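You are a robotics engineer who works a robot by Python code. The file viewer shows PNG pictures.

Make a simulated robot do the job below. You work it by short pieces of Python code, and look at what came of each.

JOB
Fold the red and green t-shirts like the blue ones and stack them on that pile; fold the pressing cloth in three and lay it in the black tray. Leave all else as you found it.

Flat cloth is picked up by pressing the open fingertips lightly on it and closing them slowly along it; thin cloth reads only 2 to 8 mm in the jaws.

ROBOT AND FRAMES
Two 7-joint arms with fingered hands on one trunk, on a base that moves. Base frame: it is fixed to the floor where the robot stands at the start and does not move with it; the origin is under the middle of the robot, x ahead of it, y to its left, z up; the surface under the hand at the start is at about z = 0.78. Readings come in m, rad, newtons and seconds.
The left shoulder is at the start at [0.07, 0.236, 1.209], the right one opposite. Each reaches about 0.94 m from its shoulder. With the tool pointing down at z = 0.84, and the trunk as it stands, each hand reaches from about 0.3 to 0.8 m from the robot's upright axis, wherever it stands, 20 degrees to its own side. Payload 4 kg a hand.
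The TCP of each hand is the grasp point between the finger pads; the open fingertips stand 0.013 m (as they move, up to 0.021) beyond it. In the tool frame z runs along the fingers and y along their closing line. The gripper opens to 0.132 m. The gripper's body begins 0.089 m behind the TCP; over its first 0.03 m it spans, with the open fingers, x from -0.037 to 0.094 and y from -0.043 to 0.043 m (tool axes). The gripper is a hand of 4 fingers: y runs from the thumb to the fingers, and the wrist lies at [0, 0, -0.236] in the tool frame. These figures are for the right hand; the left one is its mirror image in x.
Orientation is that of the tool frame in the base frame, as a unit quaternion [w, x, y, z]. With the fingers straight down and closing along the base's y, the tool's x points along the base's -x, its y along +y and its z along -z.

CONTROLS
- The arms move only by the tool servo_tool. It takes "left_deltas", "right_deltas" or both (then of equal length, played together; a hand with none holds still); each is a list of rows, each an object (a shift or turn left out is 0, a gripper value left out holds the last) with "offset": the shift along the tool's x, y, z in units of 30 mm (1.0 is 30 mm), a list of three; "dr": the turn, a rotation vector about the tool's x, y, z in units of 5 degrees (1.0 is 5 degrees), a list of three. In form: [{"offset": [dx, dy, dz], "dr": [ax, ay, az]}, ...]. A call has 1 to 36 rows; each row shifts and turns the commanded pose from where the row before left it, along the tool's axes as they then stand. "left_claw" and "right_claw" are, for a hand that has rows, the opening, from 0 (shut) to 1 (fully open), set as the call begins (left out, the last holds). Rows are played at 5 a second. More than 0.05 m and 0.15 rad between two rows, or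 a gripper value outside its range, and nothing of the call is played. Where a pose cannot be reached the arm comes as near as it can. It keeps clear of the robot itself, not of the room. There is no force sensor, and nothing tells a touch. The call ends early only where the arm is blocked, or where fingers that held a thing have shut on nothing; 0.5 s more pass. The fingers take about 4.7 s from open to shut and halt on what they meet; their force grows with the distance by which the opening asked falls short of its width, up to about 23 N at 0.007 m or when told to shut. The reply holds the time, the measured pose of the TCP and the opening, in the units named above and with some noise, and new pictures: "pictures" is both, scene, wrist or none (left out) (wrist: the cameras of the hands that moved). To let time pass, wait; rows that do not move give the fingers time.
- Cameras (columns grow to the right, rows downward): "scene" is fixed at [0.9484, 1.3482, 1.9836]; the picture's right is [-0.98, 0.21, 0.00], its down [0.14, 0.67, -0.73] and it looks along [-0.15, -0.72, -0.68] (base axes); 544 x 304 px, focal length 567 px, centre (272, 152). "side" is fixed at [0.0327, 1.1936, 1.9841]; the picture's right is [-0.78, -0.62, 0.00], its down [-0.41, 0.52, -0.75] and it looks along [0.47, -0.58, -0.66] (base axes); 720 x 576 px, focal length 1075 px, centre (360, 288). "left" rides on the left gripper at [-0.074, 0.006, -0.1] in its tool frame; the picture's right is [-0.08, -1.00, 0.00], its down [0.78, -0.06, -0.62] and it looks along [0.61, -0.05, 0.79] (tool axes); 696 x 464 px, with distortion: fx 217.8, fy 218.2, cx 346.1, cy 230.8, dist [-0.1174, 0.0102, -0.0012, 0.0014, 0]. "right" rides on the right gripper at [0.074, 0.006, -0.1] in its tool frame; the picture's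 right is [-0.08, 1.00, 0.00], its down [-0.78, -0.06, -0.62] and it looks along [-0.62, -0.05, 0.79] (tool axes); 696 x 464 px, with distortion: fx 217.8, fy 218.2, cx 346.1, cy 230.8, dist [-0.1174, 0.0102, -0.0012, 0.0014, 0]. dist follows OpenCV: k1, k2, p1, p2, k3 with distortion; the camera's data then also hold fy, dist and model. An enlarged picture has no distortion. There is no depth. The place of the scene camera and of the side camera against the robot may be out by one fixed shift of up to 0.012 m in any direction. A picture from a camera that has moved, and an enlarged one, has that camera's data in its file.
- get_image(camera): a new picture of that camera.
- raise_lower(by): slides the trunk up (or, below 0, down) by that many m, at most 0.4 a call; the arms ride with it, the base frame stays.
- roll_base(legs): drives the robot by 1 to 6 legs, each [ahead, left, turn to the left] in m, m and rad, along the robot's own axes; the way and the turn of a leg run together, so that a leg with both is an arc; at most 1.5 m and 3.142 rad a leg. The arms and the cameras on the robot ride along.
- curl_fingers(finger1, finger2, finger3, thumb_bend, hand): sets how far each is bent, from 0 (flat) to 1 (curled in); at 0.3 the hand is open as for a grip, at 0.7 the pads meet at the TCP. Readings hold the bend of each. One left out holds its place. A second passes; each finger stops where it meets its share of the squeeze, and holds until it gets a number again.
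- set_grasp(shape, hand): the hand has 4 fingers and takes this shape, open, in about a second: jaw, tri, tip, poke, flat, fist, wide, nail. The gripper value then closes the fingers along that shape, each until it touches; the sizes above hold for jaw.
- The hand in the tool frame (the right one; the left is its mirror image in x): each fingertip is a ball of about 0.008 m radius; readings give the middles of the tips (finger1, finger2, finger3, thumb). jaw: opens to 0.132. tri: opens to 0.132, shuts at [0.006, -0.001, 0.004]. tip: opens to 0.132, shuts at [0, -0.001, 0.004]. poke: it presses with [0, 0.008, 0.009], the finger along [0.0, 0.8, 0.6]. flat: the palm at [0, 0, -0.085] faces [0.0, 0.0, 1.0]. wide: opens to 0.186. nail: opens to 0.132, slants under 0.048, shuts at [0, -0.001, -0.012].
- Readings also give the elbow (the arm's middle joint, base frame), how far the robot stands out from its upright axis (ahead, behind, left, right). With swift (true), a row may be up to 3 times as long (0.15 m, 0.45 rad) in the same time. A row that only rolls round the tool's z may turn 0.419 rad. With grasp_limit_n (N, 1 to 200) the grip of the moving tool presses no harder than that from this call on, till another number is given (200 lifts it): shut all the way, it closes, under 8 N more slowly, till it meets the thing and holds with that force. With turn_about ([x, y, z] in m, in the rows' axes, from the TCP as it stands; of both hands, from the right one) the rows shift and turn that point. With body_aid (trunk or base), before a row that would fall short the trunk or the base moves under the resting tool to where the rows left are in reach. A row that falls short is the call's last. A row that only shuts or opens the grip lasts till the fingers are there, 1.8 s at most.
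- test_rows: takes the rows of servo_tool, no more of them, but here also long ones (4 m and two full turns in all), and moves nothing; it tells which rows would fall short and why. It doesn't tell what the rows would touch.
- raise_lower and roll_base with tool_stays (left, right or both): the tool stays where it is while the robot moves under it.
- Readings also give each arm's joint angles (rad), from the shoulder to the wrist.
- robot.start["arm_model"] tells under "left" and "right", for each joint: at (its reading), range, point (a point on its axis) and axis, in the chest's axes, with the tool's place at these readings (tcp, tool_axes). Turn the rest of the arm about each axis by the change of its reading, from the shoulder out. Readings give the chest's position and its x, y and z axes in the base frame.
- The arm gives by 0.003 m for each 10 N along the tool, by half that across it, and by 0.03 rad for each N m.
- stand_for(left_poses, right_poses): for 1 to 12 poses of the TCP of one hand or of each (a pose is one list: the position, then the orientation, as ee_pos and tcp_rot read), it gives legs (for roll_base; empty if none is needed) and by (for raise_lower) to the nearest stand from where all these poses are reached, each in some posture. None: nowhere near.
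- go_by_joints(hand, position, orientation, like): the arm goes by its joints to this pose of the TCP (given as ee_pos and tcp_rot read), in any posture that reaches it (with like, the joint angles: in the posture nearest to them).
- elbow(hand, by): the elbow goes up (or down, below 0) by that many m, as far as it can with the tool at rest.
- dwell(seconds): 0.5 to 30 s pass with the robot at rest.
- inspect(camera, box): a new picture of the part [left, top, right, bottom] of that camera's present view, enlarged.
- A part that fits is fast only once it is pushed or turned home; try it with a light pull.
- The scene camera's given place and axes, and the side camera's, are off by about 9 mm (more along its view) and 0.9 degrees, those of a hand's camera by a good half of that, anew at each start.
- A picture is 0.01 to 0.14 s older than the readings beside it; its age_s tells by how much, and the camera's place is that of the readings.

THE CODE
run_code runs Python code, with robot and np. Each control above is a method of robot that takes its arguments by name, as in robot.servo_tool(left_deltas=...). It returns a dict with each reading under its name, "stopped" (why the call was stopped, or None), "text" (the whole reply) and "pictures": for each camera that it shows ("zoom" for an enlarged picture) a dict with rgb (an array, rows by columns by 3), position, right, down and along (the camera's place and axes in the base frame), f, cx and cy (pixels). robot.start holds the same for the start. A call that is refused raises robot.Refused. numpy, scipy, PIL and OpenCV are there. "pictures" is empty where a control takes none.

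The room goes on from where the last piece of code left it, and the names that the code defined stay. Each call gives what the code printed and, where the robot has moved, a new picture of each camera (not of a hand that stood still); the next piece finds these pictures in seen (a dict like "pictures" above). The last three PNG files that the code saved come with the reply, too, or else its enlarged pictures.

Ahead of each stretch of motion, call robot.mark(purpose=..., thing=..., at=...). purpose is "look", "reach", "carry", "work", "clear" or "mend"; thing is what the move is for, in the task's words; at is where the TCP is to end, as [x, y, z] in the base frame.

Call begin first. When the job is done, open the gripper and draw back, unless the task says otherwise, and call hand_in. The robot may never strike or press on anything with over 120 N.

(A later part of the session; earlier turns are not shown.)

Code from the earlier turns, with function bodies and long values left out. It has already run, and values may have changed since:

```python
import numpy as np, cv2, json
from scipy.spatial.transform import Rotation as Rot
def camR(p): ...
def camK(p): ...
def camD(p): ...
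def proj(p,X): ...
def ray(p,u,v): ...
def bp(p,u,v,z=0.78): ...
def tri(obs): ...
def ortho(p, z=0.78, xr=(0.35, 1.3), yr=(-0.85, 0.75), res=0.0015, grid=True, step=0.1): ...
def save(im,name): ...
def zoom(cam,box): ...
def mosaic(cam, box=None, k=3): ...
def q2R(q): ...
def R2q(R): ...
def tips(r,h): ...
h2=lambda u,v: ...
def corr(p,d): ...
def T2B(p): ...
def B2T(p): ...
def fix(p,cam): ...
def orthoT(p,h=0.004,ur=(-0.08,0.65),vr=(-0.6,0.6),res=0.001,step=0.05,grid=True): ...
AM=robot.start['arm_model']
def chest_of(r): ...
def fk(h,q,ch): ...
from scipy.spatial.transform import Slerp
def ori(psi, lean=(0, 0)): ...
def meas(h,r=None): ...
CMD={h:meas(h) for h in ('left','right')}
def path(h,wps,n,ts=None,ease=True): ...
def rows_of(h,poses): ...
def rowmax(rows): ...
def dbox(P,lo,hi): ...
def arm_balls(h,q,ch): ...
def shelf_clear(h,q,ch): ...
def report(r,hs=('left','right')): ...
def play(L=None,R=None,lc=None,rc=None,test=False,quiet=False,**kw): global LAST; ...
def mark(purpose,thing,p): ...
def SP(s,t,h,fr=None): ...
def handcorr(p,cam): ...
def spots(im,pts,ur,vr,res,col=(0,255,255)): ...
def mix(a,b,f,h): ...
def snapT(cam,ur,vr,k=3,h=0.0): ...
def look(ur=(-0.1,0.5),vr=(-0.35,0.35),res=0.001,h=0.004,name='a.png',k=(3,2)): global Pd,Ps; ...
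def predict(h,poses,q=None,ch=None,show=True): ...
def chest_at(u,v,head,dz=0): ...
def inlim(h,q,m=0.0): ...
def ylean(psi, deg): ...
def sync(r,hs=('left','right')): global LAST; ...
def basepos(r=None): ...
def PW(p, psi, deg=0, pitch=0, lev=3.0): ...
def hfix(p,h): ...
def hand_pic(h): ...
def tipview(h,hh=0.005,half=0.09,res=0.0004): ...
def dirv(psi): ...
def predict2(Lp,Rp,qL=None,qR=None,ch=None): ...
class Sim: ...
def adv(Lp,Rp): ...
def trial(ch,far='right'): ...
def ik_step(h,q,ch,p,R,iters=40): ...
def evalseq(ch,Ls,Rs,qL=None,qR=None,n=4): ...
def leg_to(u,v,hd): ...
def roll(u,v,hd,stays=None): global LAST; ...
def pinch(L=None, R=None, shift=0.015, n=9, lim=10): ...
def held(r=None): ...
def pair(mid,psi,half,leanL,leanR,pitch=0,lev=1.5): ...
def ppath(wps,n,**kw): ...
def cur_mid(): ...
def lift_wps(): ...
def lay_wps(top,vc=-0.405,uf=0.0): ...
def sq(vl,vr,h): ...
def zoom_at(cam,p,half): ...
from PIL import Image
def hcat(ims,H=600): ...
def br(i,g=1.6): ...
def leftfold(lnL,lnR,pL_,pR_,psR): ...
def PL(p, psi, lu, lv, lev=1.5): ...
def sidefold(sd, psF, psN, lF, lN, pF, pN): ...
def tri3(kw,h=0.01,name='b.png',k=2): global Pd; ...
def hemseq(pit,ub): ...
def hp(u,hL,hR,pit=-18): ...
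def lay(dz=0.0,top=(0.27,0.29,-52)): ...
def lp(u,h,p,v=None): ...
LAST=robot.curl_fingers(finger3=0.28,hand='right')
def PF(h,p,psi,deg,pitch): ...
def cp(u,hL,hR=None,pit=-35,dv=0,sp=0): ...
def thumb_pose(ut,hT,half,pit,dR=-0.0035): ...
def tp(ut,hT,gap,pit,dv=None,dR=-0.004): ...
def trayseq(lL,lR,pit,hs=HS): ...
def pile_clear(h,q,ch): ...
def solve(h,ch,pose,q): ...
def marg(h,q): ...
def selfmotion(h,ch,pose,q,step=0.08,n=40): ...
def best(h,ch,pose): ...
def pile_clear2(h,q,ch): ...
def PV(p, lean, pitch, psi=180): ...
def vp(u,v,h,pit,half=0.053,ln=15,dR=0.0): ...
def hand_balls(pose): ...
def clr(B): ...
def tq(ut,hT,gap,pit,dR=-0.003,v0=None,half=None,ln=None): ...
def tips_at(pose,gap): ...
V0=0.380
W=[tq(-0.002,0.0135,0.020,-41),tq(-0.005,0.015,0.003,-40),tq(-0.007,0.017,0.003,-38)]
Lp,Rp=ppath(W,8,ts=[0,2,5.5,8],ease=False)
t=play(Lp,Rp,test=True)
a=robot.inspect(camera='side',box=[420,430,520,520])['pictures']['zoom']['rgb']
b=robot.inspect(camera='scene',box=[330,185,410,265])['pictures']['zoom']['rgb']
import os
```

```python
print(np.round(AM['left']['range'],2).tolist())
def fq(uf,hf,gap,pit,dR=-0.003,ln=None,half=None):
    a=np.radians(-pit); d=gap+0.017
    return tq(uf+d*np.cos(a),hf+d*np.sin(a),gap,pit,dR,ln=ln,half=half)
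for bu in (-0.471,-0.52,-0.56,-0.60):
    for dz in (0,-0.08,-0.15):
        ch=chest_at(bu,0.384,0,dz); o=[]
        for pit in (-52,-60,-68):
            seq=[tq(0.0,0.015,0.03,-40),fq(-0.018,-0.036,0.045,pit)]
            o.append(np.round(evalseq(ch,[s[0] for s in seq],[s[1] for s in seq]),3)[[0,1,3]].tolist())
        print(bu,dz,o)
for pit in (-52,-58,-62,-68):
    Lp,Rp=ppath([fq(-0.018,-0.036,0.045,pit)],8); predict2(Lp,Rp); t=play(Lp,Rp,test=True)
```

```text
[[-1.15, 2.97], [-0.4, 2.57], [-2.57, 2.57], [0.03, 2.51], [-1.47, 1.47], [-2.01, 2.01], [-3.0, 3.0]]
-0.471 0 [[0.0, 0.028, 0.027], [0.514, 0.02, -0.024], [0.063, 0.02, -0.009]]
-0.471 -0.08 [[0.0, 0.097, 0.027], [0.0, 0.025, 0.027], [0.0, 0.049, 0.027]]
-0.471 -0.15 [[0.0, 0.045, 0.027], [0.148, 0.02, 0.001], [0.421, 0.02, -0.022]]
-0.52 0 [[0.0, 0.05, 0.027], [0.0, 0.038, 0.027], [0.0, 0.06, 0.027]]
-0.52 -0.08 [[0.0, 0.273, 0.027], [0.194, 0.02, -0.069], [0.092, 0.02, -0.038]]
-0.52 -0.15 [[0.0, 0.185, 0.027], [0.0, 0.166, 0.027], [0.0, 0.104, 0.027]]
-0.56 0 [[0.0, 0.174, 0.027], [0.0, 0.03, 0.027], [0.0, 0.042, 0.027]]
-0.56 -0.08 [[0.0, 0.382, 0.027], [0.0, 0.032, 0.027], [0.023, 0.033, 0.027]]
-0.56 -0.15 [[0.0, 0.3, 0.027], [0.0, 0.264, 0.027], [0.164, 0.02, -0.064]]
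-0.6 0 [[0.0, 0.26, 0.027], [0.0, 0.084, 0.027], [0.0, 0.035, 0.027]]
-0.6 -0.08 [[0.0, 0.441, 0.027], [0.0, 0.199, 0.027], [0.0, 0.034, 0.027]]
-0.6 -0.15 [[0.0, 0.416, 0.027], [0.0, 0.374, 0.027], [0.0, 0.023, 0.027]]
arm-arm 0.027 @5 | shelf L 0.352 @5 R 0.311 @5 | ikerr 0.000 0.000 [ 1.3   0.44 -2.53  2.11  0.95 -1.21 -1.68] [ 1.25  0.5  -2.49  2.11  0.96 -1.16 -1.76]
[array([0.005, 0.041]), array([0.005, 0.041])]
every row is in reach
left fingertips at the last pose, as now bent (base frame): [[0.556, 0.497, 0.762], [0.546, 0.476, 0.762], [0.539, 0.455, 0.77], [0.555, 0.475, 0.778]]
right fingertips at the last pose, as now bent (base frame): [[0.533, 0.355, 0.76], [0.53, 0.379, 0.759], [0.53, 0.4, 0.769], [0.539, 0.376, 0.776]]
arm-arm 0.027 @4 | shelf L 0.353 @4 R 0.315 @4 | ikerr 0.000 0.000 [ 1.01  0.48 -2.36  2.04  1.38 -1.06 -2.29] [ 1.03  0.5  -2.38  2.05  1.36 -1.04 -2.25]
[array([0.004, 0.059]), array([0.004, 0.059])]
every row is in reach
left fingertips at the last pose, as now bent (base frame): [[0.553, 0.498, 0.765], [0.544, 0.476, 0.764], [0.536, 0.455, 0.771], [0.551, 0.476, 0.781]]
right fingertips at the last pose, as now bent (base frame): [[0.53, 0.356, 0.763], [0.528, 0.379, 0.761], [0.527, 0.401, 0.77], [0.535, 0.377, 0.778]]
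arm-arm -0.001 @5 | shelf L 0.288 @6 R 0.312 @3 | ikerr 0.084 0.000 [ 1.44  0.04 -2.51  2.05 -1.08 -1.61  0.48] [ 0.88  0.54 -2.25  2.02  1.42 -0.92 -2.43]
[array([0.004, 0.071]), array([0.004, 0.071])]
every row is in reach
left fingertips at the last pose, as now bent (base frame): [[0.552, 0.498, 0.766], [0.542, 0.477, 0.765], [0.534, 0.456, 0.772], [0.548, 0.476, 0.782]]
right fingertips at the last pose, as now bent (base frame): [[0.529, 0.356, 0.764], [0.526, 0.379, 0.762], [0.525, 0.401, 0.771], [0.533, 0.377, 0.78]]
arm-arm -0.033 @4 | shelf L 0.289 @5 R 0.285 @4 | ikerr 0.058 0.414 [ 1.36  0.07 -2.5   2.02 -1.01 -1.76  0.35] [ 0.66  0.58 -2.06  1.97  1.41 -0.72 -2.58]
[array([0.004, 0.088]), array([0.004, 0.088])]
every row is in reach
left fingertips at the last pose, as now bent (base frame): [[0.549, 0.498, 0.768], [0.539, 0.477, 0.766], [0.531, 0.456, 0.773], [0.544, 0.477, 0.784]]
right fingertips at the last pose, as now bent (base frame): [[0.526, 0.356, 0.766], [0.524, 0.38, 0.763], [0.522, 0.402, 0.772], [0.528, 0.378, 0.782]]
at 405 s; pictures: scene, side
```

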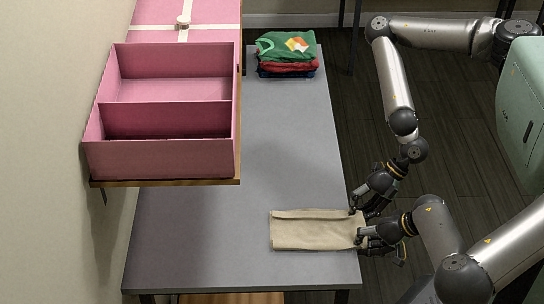

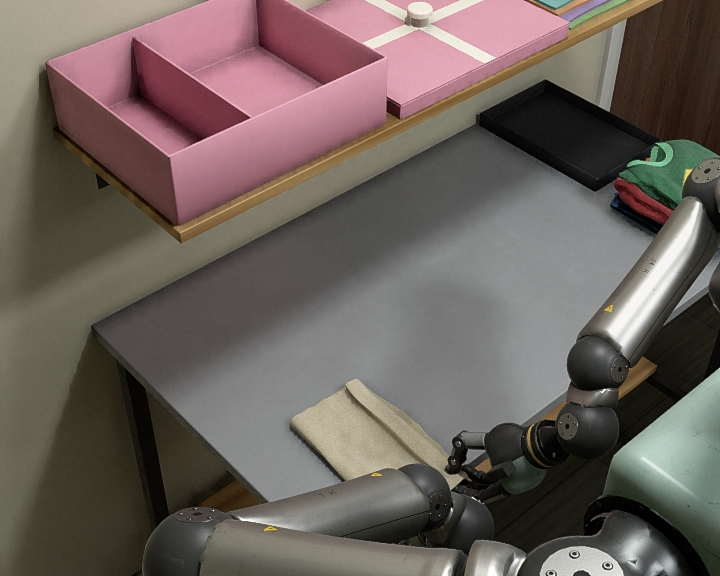

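```python
print('start',B2T([0,0,0.78]).round(3))
def trackq(ch_seq,seq,q0=None,n=8):
    q={h:np.array(LAST[h+'_joint angles']) for h in ('left','right')} if q0 is None else {h:q0[h].copy() for h in q0}
    cur={h:fk(h,q[h],chest_of(LAST) if q0 is None else ch_seq[0])[:2] for h in q}; out=[]
    for ch,w in zip(ch_seq,seq):
        e=0;mg=9;q6=0;cl=np.array([9,9,9.])
        for i,h in enumerate(('left','right')):
            S=Slerp([0,1],Rot.from_matrix([cur[h][1],w[i][1]]))
            for t in np.linspace(0,1,n+1)[1:]:
                q[h],ee=ik_step(h,q[h],ch,cur[h][0]*(1-t)+w[i][0]*t,S(t).as_matrix(),12)
                lo,hi=np.array(AM[h]['range']).T; m=np.minimum(q[h]-lo,hi-q[h]); m[3]=min(m[3],q[h][3]-0.45); mg=min(mg,m.min()); q6=max(q6,abs(q[h][5]))
                cl=np.minimum(cl,clr(np.vstack([arm_balls(h,q[h],ch),hand_balls(fk(h,q[h],ch)[:2])])))
            e=max(e,ee); cur[h]=w[i]
        out.append([e,mg,q6,*cl])
    return np.array(out),q
for bu in (-0.471,-0.55,-0.60,-0.65,-0.70):
    for dz in (0,-0.06,-0.12,-0.18):
        chs=[chest_at(-0.471+(bu+0.471)*t,0.384,0,dz*t) for t in (0.25,0.5,0.75,1,1,1)]
        seq=[tq(0.0,0.015,0.03,-40)]*4+[fq(-0.018,-0.036,0.045,-60),fq(-0.018,-0.036,0.04,-68)]
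        o,q=trackq(chs,seq); print(bu,dz,o[4,:3].round(2),o[5,:3].round(2),q['left'].round(2))
```

```text
start [-0.463 -0.128  0.003]
-0.471 0 [0.   0.02 1.26] [0.   0.04 0.98] [ 0.64  0.57 -2.02  1.96  1.38 -0.72 -2.59]
-0.471 -0.06 [0.   0.02 1.51] [0.   0.03 1.74] [ 1.51  0.16 -2.46  2.2  -0.82 -1.73  0.11]
-0.471 -0.12 [0.18 0.02 1.22] [0.42 0.02 1.06] [ 1.7  -0.38 -2.55  2.26 -1.45 -0.68  2.41]
-0.471 -0.18 [0.09 0.02 1.08] [0.42 0.02 1.04] [ 1.91 -0.38 -2.49  2.47 -1.45 -0.54  2.48]
-0.55 0 [0.   0.03 1.12] [0.   0.09 1.09] [ 1.09  0.43 -2.4   1.81  1.26 -0.98 -2.06]
-0.55 -0.06 [0.   0.02 1.19] [0.   0.02 1.19] [ 1.2   0.47 -2.4   1.99  1.33 -1.06 -2.18]
-0.55 -0.12 [0.   0.12 1.22] [0.   0.02 1.26] [ 1.31  0.5  -2.38  2.14  1.37 -1.14 -2.28]
-0.55 -0.18 [0.  0.2 1.2] [0.01 0.02 1.36] [ 1.98  0.29 -2.55  2.32 -0.09 -1.36 -0.51]
-0.6 0 [0.   0.08 1.03] [0.   0.08 1.04] [ 1.22  0.41 -2.44  1.73  0.98 -1.   -1.72]
-0.6 -0.06 [0.   0.16 1.07] [0.   0.07 1.11] [ 1.4   0.43 -2.49  1.9   0.94 -1.09 -1.68]
-0.6 -0.12 [0.   0.34 1.08] [0.   0.03 1.18] [ 1.62  0.43 -2.54  2.06  0.75 -1.18 -1.47]
-0.6 -0.18 [0.   0.34 1.07] [0.   0.13 1.2 ] [ 1.76  0.54 -2.39  2.19  0.3  -1.2  -1.17]
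-0.65 0 [0.   0.18 0.91] [0.   0.13 0.96] [ 1.3   0.38 -2.43  1.62  0.71 -0.96 -1.44]
-0.65 -0.06 [0.   0.28 0.94] [0.   0.13 1.02] [ 1.46  0.43 -2.44  1.79  0.61 -1.02 -1.38]
-0.65 -0.12 [0.   0.43 0.96] [0.   0.17 1.06] [ 1.58  0.51 -2.36  1.94  0.43 -1.06 -1.3 ]
-0.65 -0.18 [0.   0.49 0.95] [0.   0.34 1.07] [ 1.63  0.62 -2.17  2.05  0.13 -1.07 -1.2 ]
-0.7 0 [0.   0.26 0.79] [0.   0.16 0.87] [ 1.33  0.34 -2.4   1.48  0.52 -0.87 -1.25]
-0.7 -0.06 [0.   0.35 0.82] [0.   0.19 0.91] [ 1.45  0.42 -2.35  1.65  0.42 -0.91 -1.24]
-0.7 -0.12 [0.   0.47 0.84] [0.   0.3  0.93] [ 1.53  0.51 -2.23  1.79  0.26 -0.93 -1.23]
-0.7 -0.18 [0.   0.59 0.83] [0.   0.43 0.95] [ 1.59  0.6  -2.08  1.89  0.03 -0.95 -1.16]
at 405 s; pictures: none, as the robot has not moved
```

```python
print([k for k in LAST.keys()])
print({k:LAST[k] for k in LAST if 'bend' in k or 'curl' in k})
mark('mend','pressing cloth',[-0.04,V0,-0.02])
for h in ('left','right'):
    r=robot.curl_fingers(finger1=0.67,finger2=0.70,finger3=0.73,thumb_bend=0.30,hand=h); LAST=r
    print(h,r['stopped'],np.round(r[h+'_fingertips'],4).tolist(),{k:r[k] for k in r if ('bend' in k or 'curl' in k) and h in k})
print(r['text'][:1500])
print(B2T(tips(LAST,'left')).round(4)); print(B2T(tips(LAST,'right')).round(4))
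a=robot.inspect(camera='left',box=[250,130,450,310])['pictures']['zoom']['rgb']; b=robot.inspect(camera='right',box=[250,130,450,310])['pictures']['zoom']['rgb']
save(hcat([br(a,1.2),br(b,1.4)],520),'b.png')
```

```text
['stopped', 'text', 'clock', 'left_ee_pos', 'left_tcp_rot', 'left_finger_gap', 'left_shape', 'left_bend', 'left_fingertips', 'left_joint angles', 'left_elbow', 'right_ee_pos', 'right_tcp_rot', 'right_finger_gap', 'right_shape', 'right_bend', 'right_fingertips', 'right_joint angles', 'right_elbow', "left joints allow a turn about the tool's z of", "right joints allow a turn about the tool's z of", 'trunk travel left (down, up)', 'robot x, y, heading', 'stands out', 'chest position', 'chest axes', 'pictures']
{'left_bend': [0.74, 0.72, 0.75, 0.65], 'right_bend': [0.75, 0.72, 0.76, 0.65]}
left None [[-0.0223, 0.0132, 0.006], [0.0, 0.0081, 0.0051], [0.0225, 0.0029, 0.0017], [-0.0003, -0.0473, 0.0062]] {'left_bend': [0.67, 0.7, 0.73, 0.52]}
right None [[0.0241, 0.0112, 0.005], [0.0, 0.0083, 0.0062], [-0.0231, 0.0019, 0.0016], [0.0008, -0.0486, 0.0071]] {'right_bend': [0.68, 0.7, 0.73, 0.54]}
clock: 407.7
left_ee_pos: [0.5285, 0.4808, 0.7901]
left_tcp_rot: [0.115, -0.575, 0.742, -0.324]
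left_finger_gap: 0.064
left_shape: fingers
left_bend: [0.67, 0.7, 0.73, 0.36]
left_fingertips: [[-0.0231, 0.0134, 0.005], [0.0, 0.0081, 0.0051], [0.0225, 0.0023, 0.0014], [-0.0002, -0.0625, 0.0064]]
left_joint angles: [1.382, 0.595, -2.046, 2.239, -0.646, -1.082, -0.478]
left_elbow: [0.5011, 0.8502, 1.1379]
right_ee_pos: [0.5119, 0.3807, 0.7888]
right_tcp_rot: [0.302, -0.64, 0.687, -0.166]
right_finger_gap: 0.0504
right_shape: fingers
right_bend: [0.68, 0.7, 0.73, 0.54]
right_fingertips: [[0.0241, 0.0112, 0.005], [0.0, 0.0083, 0.0062], [-0.0231, 0.0019, 0.0016], [0.0008, -0.0486, 0.0071]]
right_joint angles: [1.424, 0.611, -2.115, 2.25, -0.548, -1.07, -0.531]
right_elbow: [0.3672, 0.0419, 1.149]
trunk travel left (down, up): [-0.688, 0.252]
robot x, y, heading: [0.0736, 0.5065, -0.16]
stands out: [0.52, 0.29, 0.49, 0.49]
chest position: [0.0781, 0.5075, 1.2089]
chest axes: [[0.9867, -0.1625, -0.0032], [0.1625, 0.9867, 0.0], [0.0032, -0.0005, 1.0]]
[[-0.022   0.4525 -0.0041]
 [-0.0215  0.4302  0.0037]
 [-0.0226  0.4094  0.0147]
 [ 0.0351  0.4299  0.046 ]]
[[-0.0205  0.308  -0.0043]
 [-0.0213  0.3316  0.0015]
 [-0.0226  0.3527  0.0136]
 [ 0.0243  0.3311  0.0356]]
at 408 s; pictures: scene, right, left, side, b.png
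```

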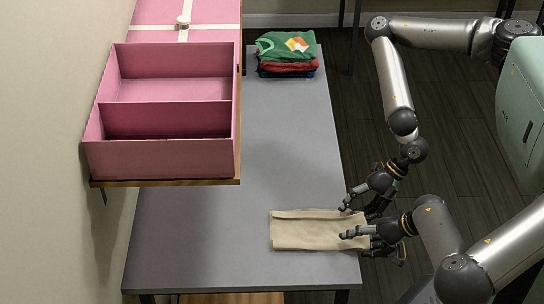

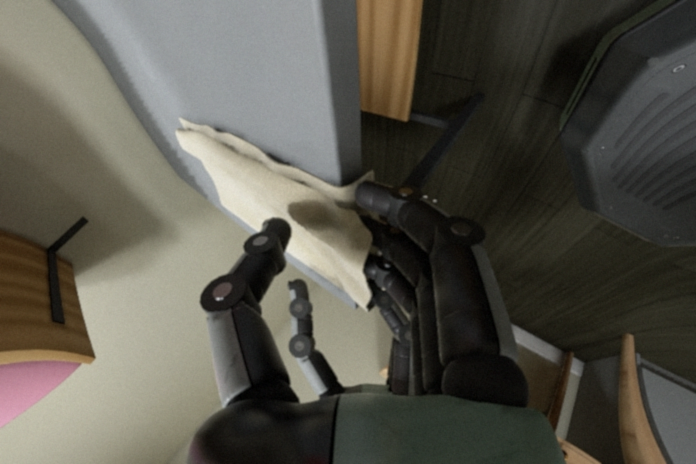

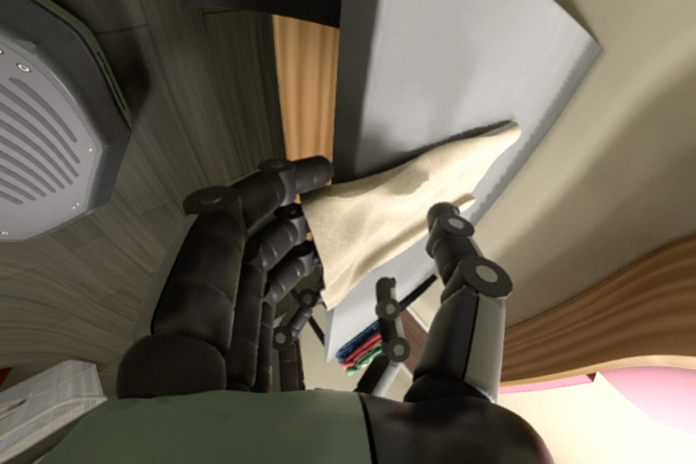

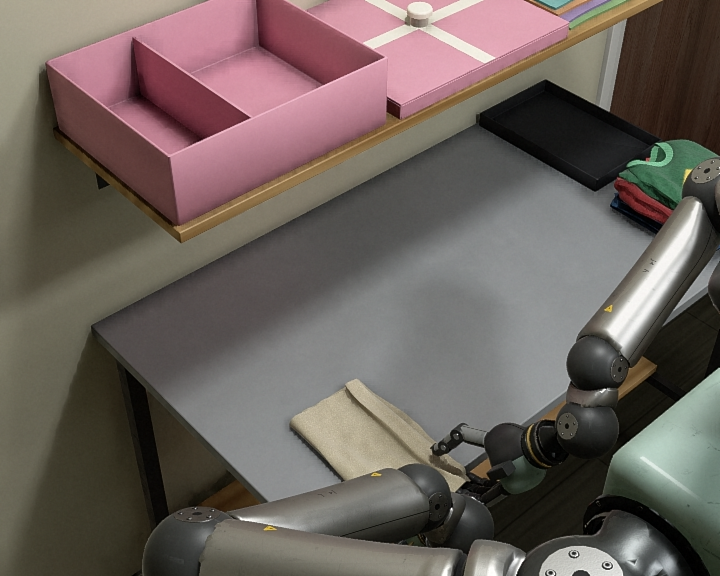

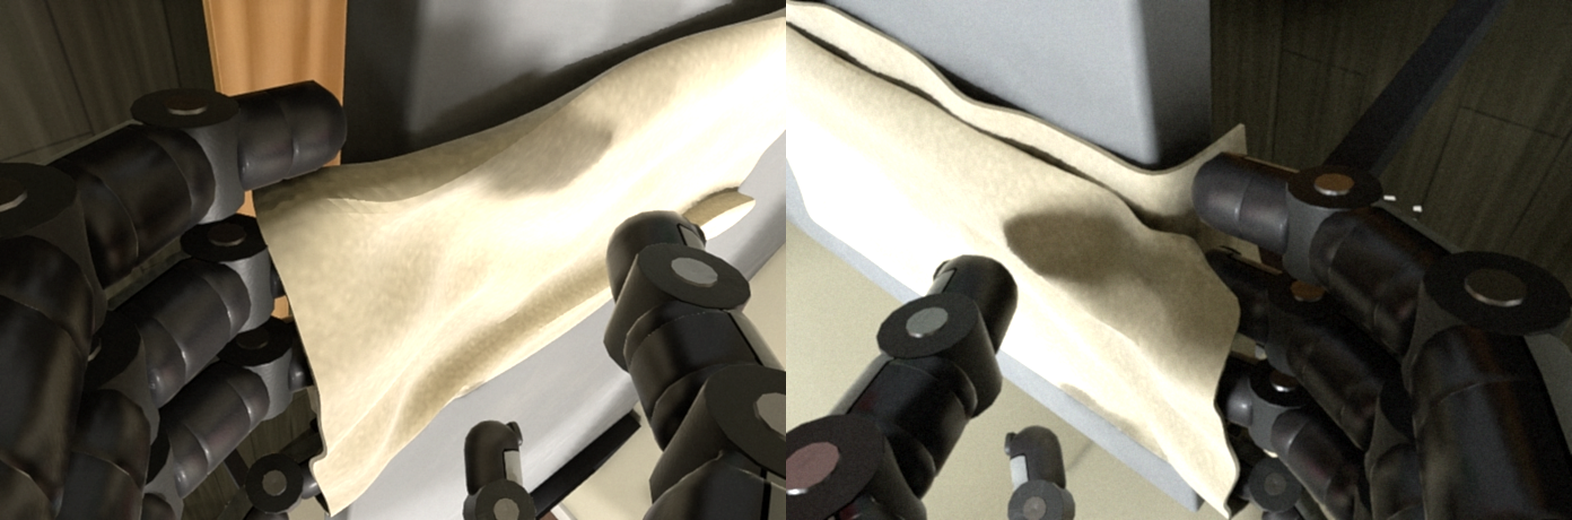

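```python
sq=lambda uf,hf,pit,dR=-0.002: fq(uf,hf,0.001,pit,dR)
W=[sq(-0.044,0.002,-41),sq(-0.052,-0.012,-44),sq(-0.048,-0.036,-48)]
Lp,Rp=ppath(W,9); predict2(Lp,Rp); t=play(Lp,Rp,test=True); assert 'every row' in t['text']
mark('mend','pressing cloth',B2T(W[-1][0][0]))
r=play(Lp,Rp)
print(B2T(tips(LAST,'left')).round(4)); print(B2T(tips(LAST,'right')).round(4))
ZL=robot.inspect(camera='left',box=[250,150,450,330])['pictures']['zoom']; ZR=robot.inspect(camera='right',box=[250,150,450,330])['pictures']['zoom']
print(ZL['rgb'].shape)
save(np.hstack([br(ZL['rgb'],1.4),br(ZR['rgb'],1.6)]),'b.png')
```

```text
arm-arm -0.008 @6 | shelf L 0.285 @9 R 0.307 @5 | ikerr 0.047 0.052 [ 1.61 -0.08 -2.55  2.17 -0.78 -1.34  0.45] [ 1.11  0.52 -2.44  2.14  1.13 -1.16 -1.98]
[array([0.01 , 0.029]), array([0.01 , 0.029])]
every row is in reach
left fingertips at the last pose, as now bent (base frame): [[0.504, 0.505, 0.733], [0.499, 0.484, 0.74], [0.493, 0.463, 0.751], [0.548, 0.475, 0.792]]
right fingertips at the last pose, as now bent (base frame): [[0.482, 0.364, 0.732], [0.484, 0.386, 0.738], [0.484, 0.407, 0.75], [0.523, 0.38, 0.78]]
left tcp [-0.0456  0.4311 -0.0281] err [ 0.1  1.  -0.8] 0.2deg gap 0.0802 tips h [-45.3 -37.4 -26.9  30.6] shelf 0.476
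    q [0.665, 0.67, -1.918, 2.152, 1.035, -1.047, -2.361] elbow [-0.23   0.814  0.196]
right tcp [-0.0459  0.3297 -0.0285] err [-0.3 -0.2  0.8] 0.3deg gap 0.0798 tips h [-45.7 -38.7 -27.   29.1] shelf 0.477
    q [0.667, 0.702, -1.916, 2.164, 1.0, -1.037, -2.334] elbow [-0.235 -0.052  0.202]
[[-0.0464  0.4521 -0.0453]
 [-0.0473  0.4298 -0.0374]
 [-0.0505  0.409  -0.0269]
 [ 0.0092  0.4313  0.0306]]
[[-0.0473  0.3091 -0.0457]
 [-0.047   0.3313 -0.0387]
 [-0.0504  0.3524 -0.027 ]
 [ 0.0091  0.3302  0.0291]]
(460, 696, 3)
at 415 s; pictures: scene, right, left, side, b.png
```

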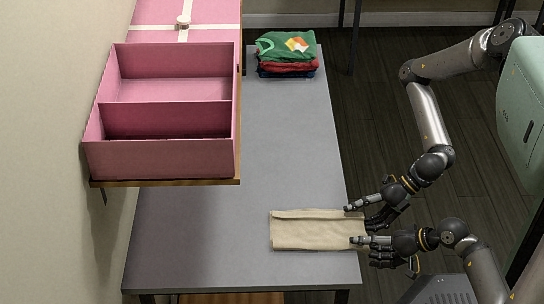

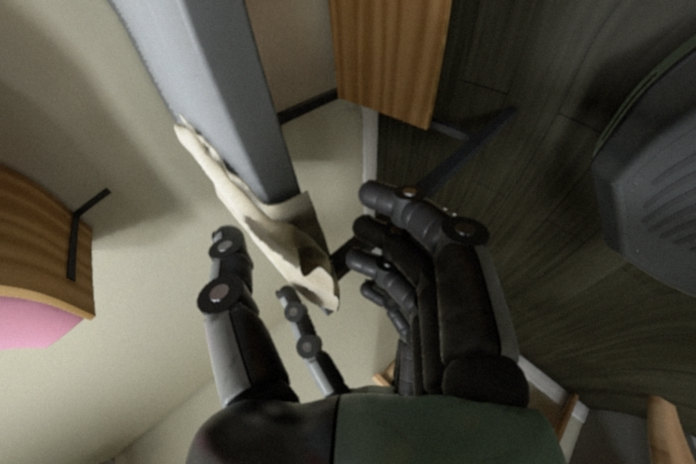

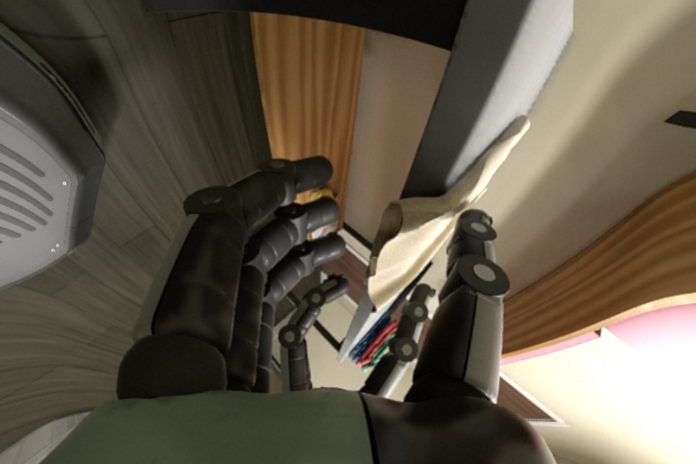

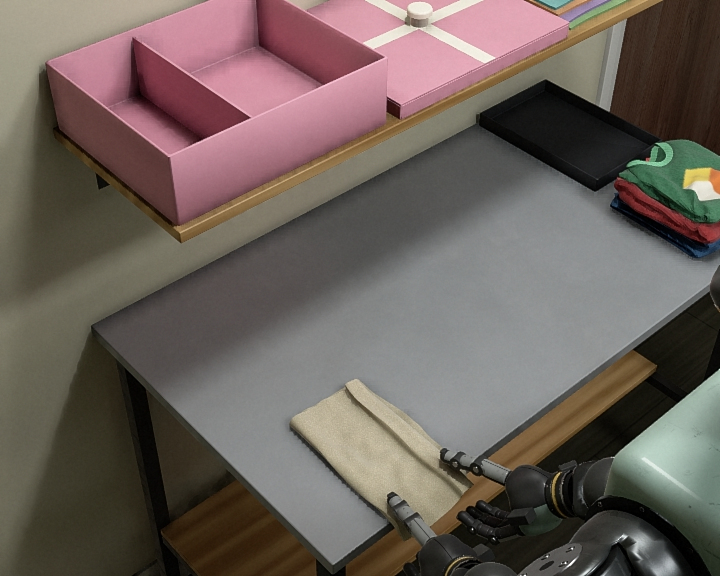

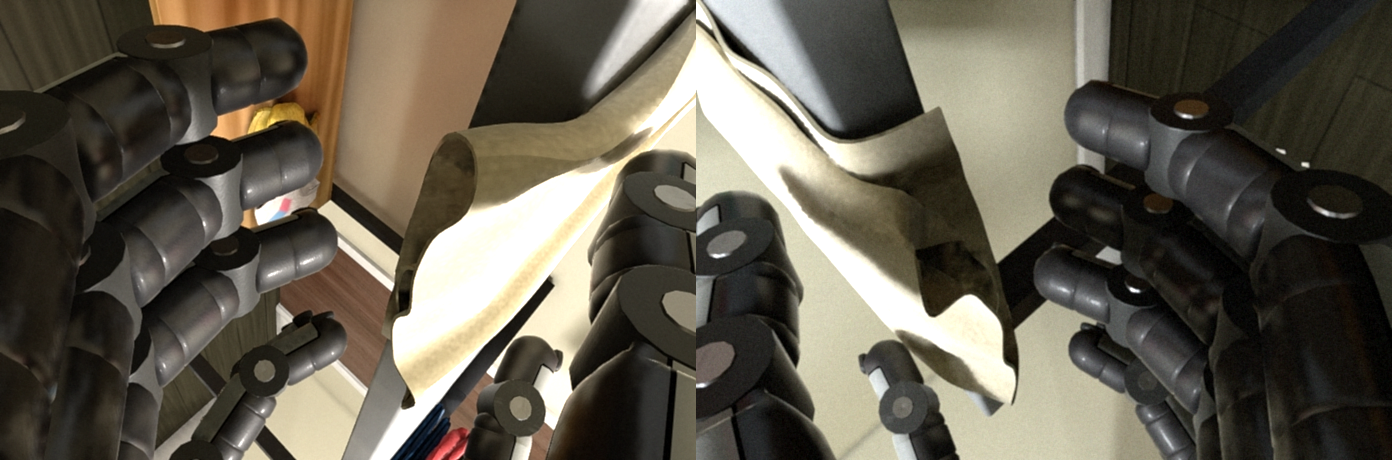

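```python
pl,pr=hfix(ZL,'left'),hfix(ZR,'right')
print(B2T(pl['position']).round(3),B2T(pr['position']).round(3))
def atv(p,x,y,v):
    o,d=ray(p,x,y); o2=B2T(o); d2=B2T(o+d)-o2; return (o2+d2*(v-o2[1])/d2[1]).round(4)
for nm,a,b in [('R bottom corner',(385,335),(244,108)),('L bottom corner',(443,137),(319,375)),('R top',(405,405),(228,314))]:
    X,e=tri([(pl,*a),(pr,*b)]); print(nm,B2T(X).round(4),np.round(e,4))
print('R corner at v',[atv(pr,244,108,v) for v in (0.298,0.303,0.308)])
print('R bend at v',[atv(pr,150,140,v) for v in (0.303,)])
print('L corner at v',[atv(pl,443,137,v) for v in (0.44,0.445)])
# table face edges seen by both cameras
print('face bottom L',[atv(pl,472,122,v) for v in (0.45,0.46)], 'R',[atv(pr,224,110,v) for v in (0.29,0.30)])
for h,p in (('left',pl),('right',pr)):
    print(h,proj(p,tips(LAST,h)).round(0).tolist())
im=[]
for p in (pl,pr):
    a=br(p['rgb'],1.4).copy()
    for (u,hh,c) in ((-0.003,0,(255,0,0)),(-0.003,-0.03,(0,255,0)),(-0.025,-0.015,(0,255,255))):
        uv=proj(p,T2B([[u,v,hh] for v in np.linspace(0.27,0.48,30)]))
        for x,y in uv: cv2.circle(a,(int(x),int(y)),2,c,-1)
    im.append(a)
Image.fromarray(np.hstack(im)).save('d1.png')
```

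```text
[-0.108  0.525  0.024] [-0.102  0.23   0.019]
R bottom corner [-0.0177  0.3092 -0.0169] [0.005 0.005]
L bottom corner [-0.0305  0.4441 -0.0122] [0.0027 0.0027]
R top [-0.0424  0.3357  0.0109] [0.0031 0.0031]
R corner at v [array([-0.0313,  0.298 , -0.0158]), array([-0.0261,  0.303 , -0.0183]), array([-0.0209,  0.308 , -0.0209])]
R bend at v [array([-0.0193,  0.303 ,  0.0002])]
L corner at v [array([-0.0254,  0.44  , -0.0114]), array([-0.0303,  0.445 , -0.0093])]
face bottom L [array([-0.0271,  0.45  , -0.0056]), array([-0.0378,  0.46  , -0.0016])] R [array([-0.0374,  0.29  , -0.009 ]), array([-0.0266,  0.3   , -0.0137])]
left [[272.0, 62.0], [294.0, 154.0], [313.0, 235.0], [657.0, 184.0]]
right [[410.0, 110.0], [387.0, 192.0], [365.0, 273.0], [29.0, 223.0]]
at 415 s; pictures: d1.png
```

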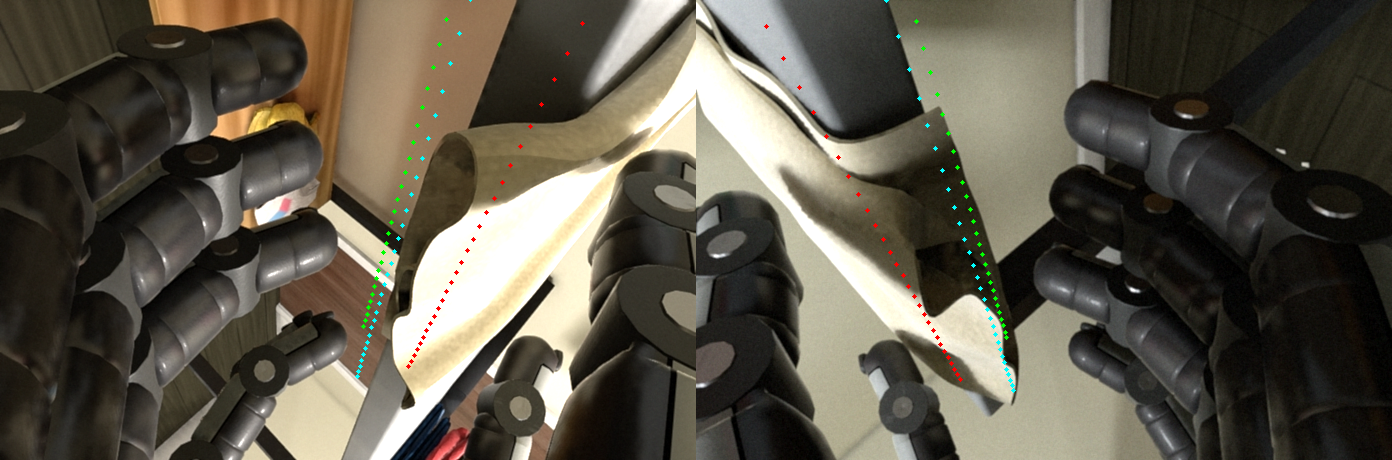

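View /workdir/runs/start0/d1.png

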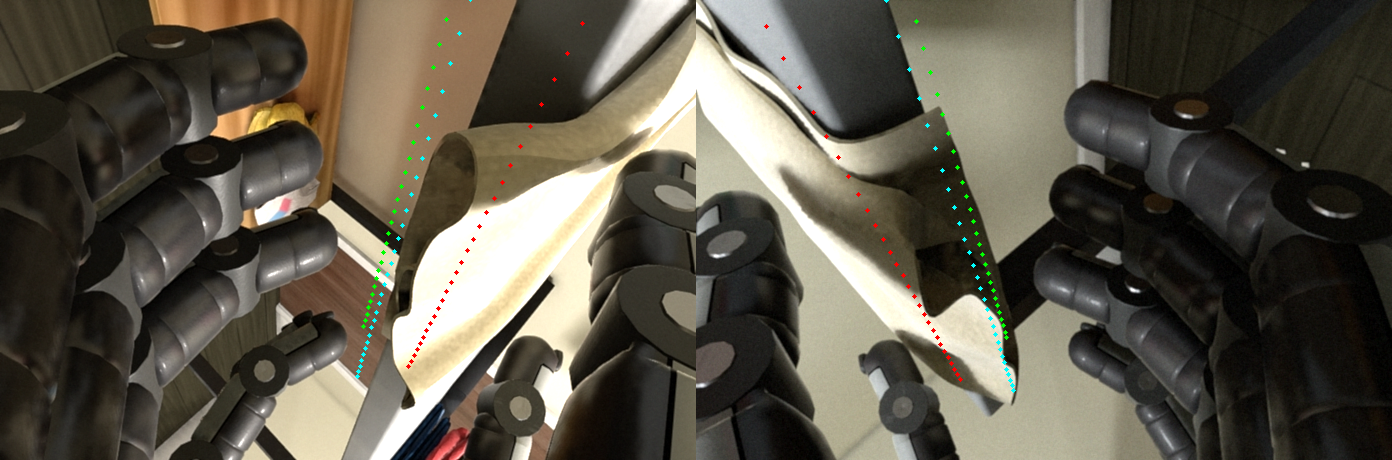

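```python
W=[sq(-0.030,-0.041,-51),sq(-0.0165,-0.039,-53),sq(-0.0165,-0.026,-53),sq(-0.0195,-0.012,-52),sq(-0.0185,0.002,-50)]
Lp,Rp=ppath(W,13,ts=[0,2.5,5,7.5,10,13]); t=play(Lp,Rp,test=True); assert 'every row' in t['text']
mark('mend','pressing cloth',B2T(W[-1][0][0]))
r=play(Lp,Rp)
print(B2T(tips(LAST,'left')).round(4)); print(B2T(tips(LAST,'right')).round(4))
ZL=robot.inspect(camera='left',box=[250,150,450,330])['pictures']['zoom']; ZR=robot.inspect(camera='right',box=[250,150,450,330])['pictures']['zoom']
save(hcat([br(ZL['rgb'],1.6),br(ZR['rgb'],1.8)],650),'b.png')
```

```text
[array([0.008, 0.025]), array([0.008, 0.025])]
every row is in reach
left fingertips at the last pose, as now bent (base frame): [[0.533, 0.501, 0.771], [0.528, 0.479, 0.778], [0.521, 0.459, 0.789], [0.582, 0.471, 0.847]]
right fingertips at the last pose, as now bent (base frame): [[0.51, 0.359, 0.769], [0.513, 0.381, 0.776], [0.512, 0.403, 0.788], [0.565, 0.372, 0.846]]
left tcp [-0.0157  0.4307  0.0101] err [ 0.7  0.7 -0.6] 0.3deg gap 0.0802 tips h [-7.1  0.7 11.2 70.9] shelf 0.434
    q [0.738, 0.695, -1.871, 2.203, 0.96, -1.103, -2.33] elbow [-0.215  0.82   0.214]
right tcp [-0.0169  0.3292  0.0089] err [-0.4 -0.7  0.2] 0.3deg gap 0.0798 tips h [-8.3 -1.3 10.2 68.5] shelf 0.435
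    q [0.74, 0.726, -1.871, 2.215, 0.93, -1.094, -2.306] elbow [-0.22  -0.059  0.219]
[[-0.016   0.4517 -0.0071]
 [-0.0171  0.4294  0.0007]
 [-0.0207  0.4087  0.0112]
 [ 0.0368  0.4311  0.0709]]
[[-0.0176  0.3086 -0.0083]
 [-0.0176  0.3308 -0.0013]
 [-0.0215  0.352   0.0102]
 [ 0.0359  0.33    0.0685]]
at 418 s; pictures: scene, right, left, side, b.png
```

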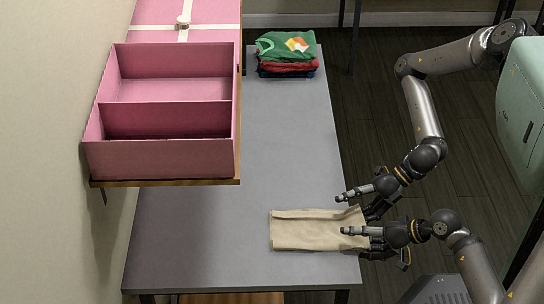

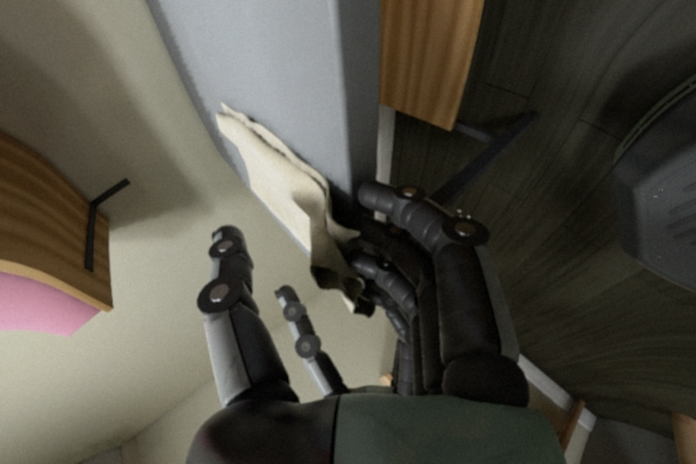

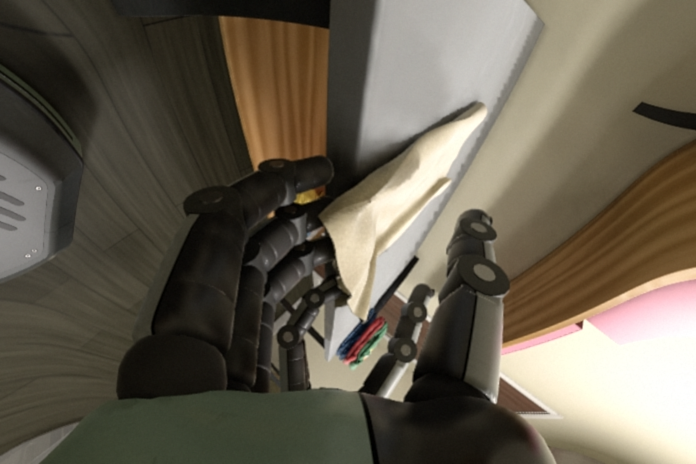

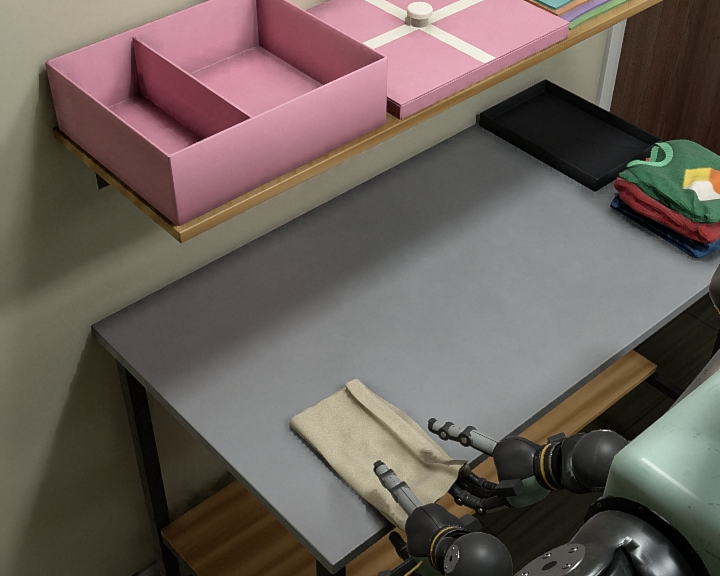

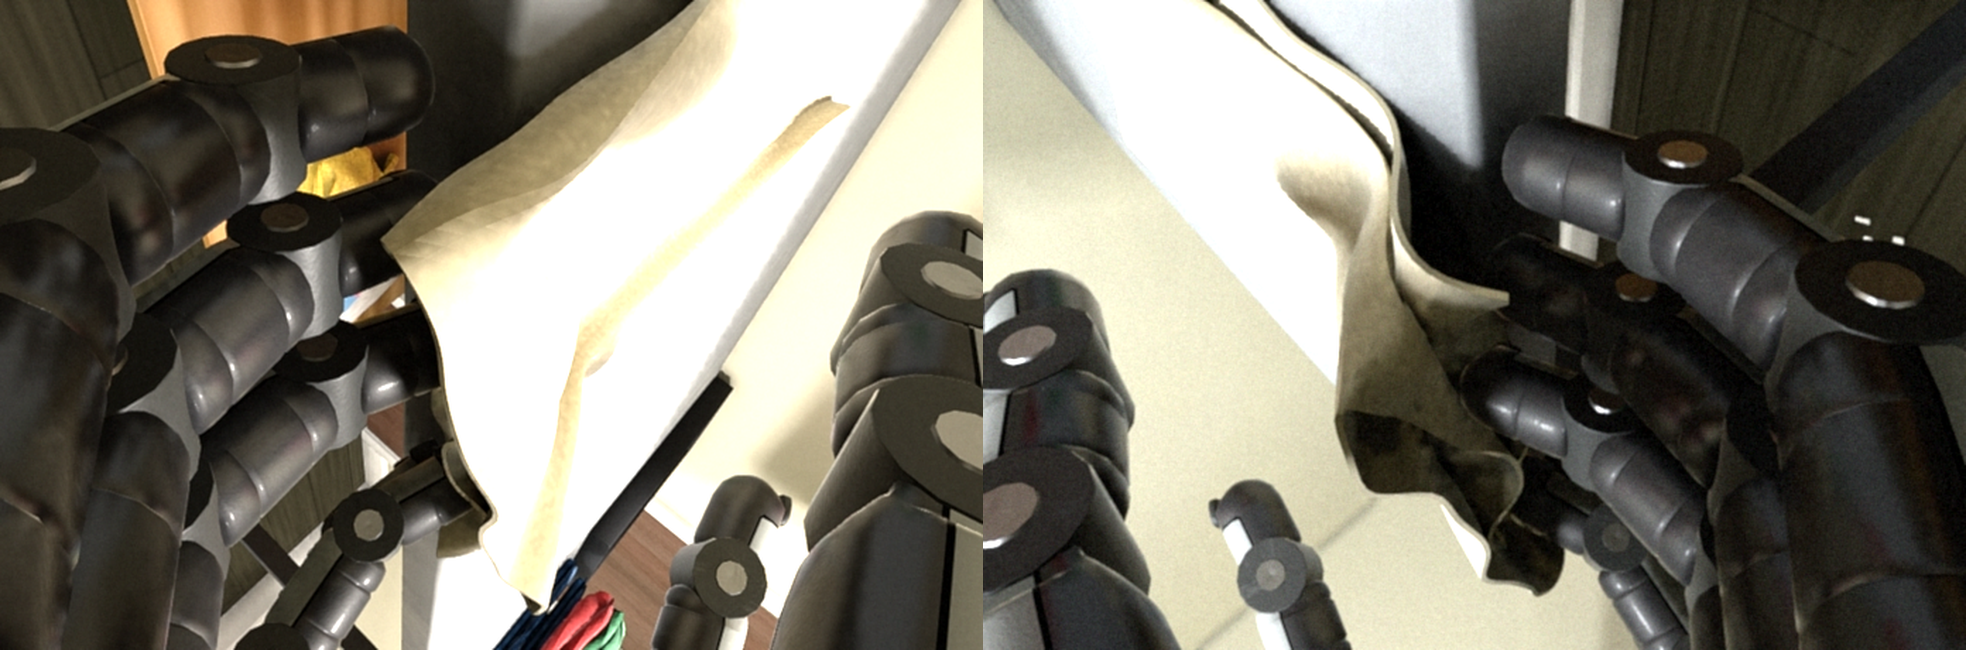

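```python
pl,pr=hfix(ZL,'left'),hfix(ZR,'right')
X,e=tri([(pl,309,391),(pr,371,211)]); print(B2T(X).round(4),np.round(e,4))
print('corner',[atv(pr,371,211,v) for v in (0.303,0.308,0.313)])
a=robot.inspect(camera='right',box=[305,205,395,320])['pictures']['zoom']; b=robot.inspect(camera='left',box=[300,240,390,330])['pictures']['zoom']
ims=[]
for p,h in ((a,'right'),(b,'left')):
    q=hfix(p,h); im=(255*np.clip((p['rgb']/255.)**0.55*1.15,0,1)).astype(np.uint8).copy()
    for x,y in proj(q,tips(LAST,'right')[:3]): cv2.circle(im,(int(x),int(y)),4,(0,255,255),-1)
    for u,c in ((-0.012,(255,0,0)),(-0.022,(0,255,0)),(-0.032,(0,0,255))):
        for x,y in proj(q,T2B([[u,0.331,hh] for hh in (0.008,0.013,0.018,0.023)])): cv2.circle(im,(int(x),int(y)),2,c,-1)
    ims.append(im)
s=robot.inspect(camera='side',box=[420,430,500,510])['pictures']['zoom']['rgb']
save(hcat(ims+[br(s,1.3)],640),'d2.png')
```

```text
[-0.0286  0.311   0.0173] [0.0027 0.0027]
corner [array([-0.0347,  0.303 ,  0.0191]), array([-0.032 ,  0.308 ,  0.0167]), array([-0.0292,  0.313 ,  0.0143])]
at 418 s; pictures: none, as the robot has not moved
```

View /workdir/runs/start0/d2.png

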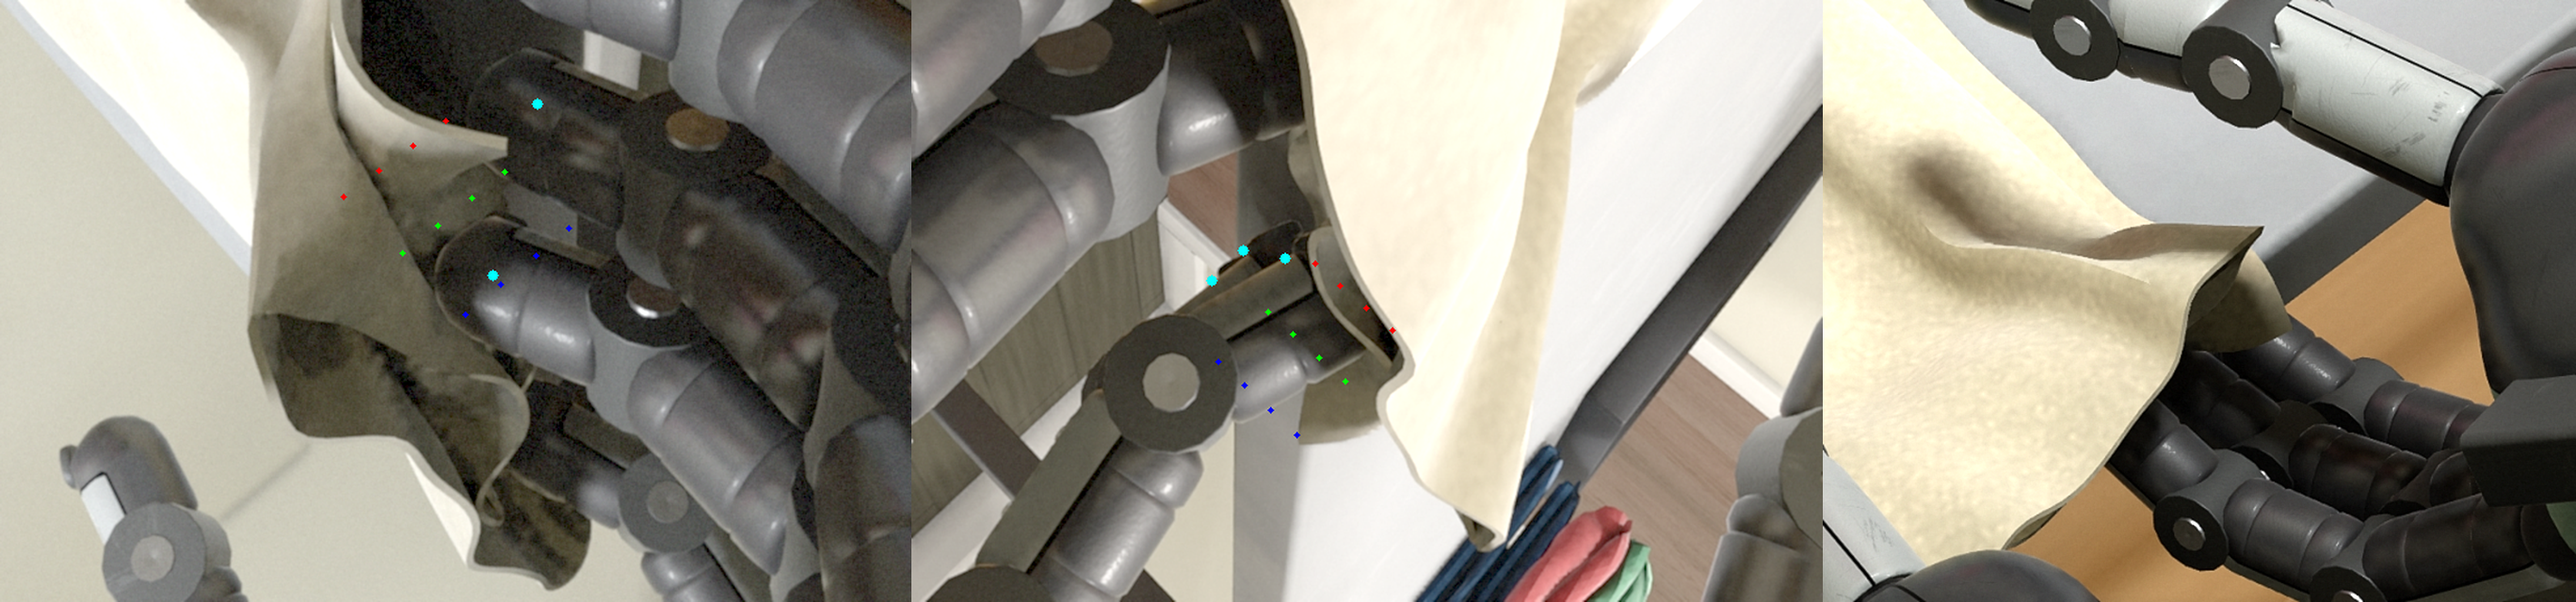

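```python
mark('mend','pressing cloth',B2T(CMD['right'][0]))
for h in ('right','left'):
    r=robot.curl_fingers(finger1=0.69,finger2=0.705,finger3=0.68,thumb_bend=0.47,hand=h); LAST=r
    print(h,r['stopped'],r[h+'_bend'])
print(B2T(tips(LAST,'left')).round(4)); print(B2T(tips(LAST,'right')).round(4))
def gam(x): return (255*np.clip((x/255.)**0.6*1.1,0,1)).astype(np.uint8)
a=robot.inspect(camera='right',box=[290,180,420,320])['pictures']['zoom']; b=robot.inspect(camera='left',box=[280,180,410,330])['pictures']['zoom']
save(hcat([gam(b['rgb']),gam(a['rgb'])],680),'d3.png')
```

```text
right None [0.69, 0.7, 0.68, 0.37]
left None [0.69, 0.7, 0.68, 0.37]
[[-0.0141  0.4515 -0.0052]
 [-0.0171  0.4294  0.0007]
 [-0.0231  0.4074  0.0025]
 [ 0.0308  0.4293  0.0607]]
[[-0.0157  0.3091 -0.0056]
 [-0.0176  0.3309 -0.0014]
 [-0.0252  0.3528  0.0012]
 [ 0.0168  0.3308  0.0432]]
at 421 s; pictures: scene, right, left, side
```

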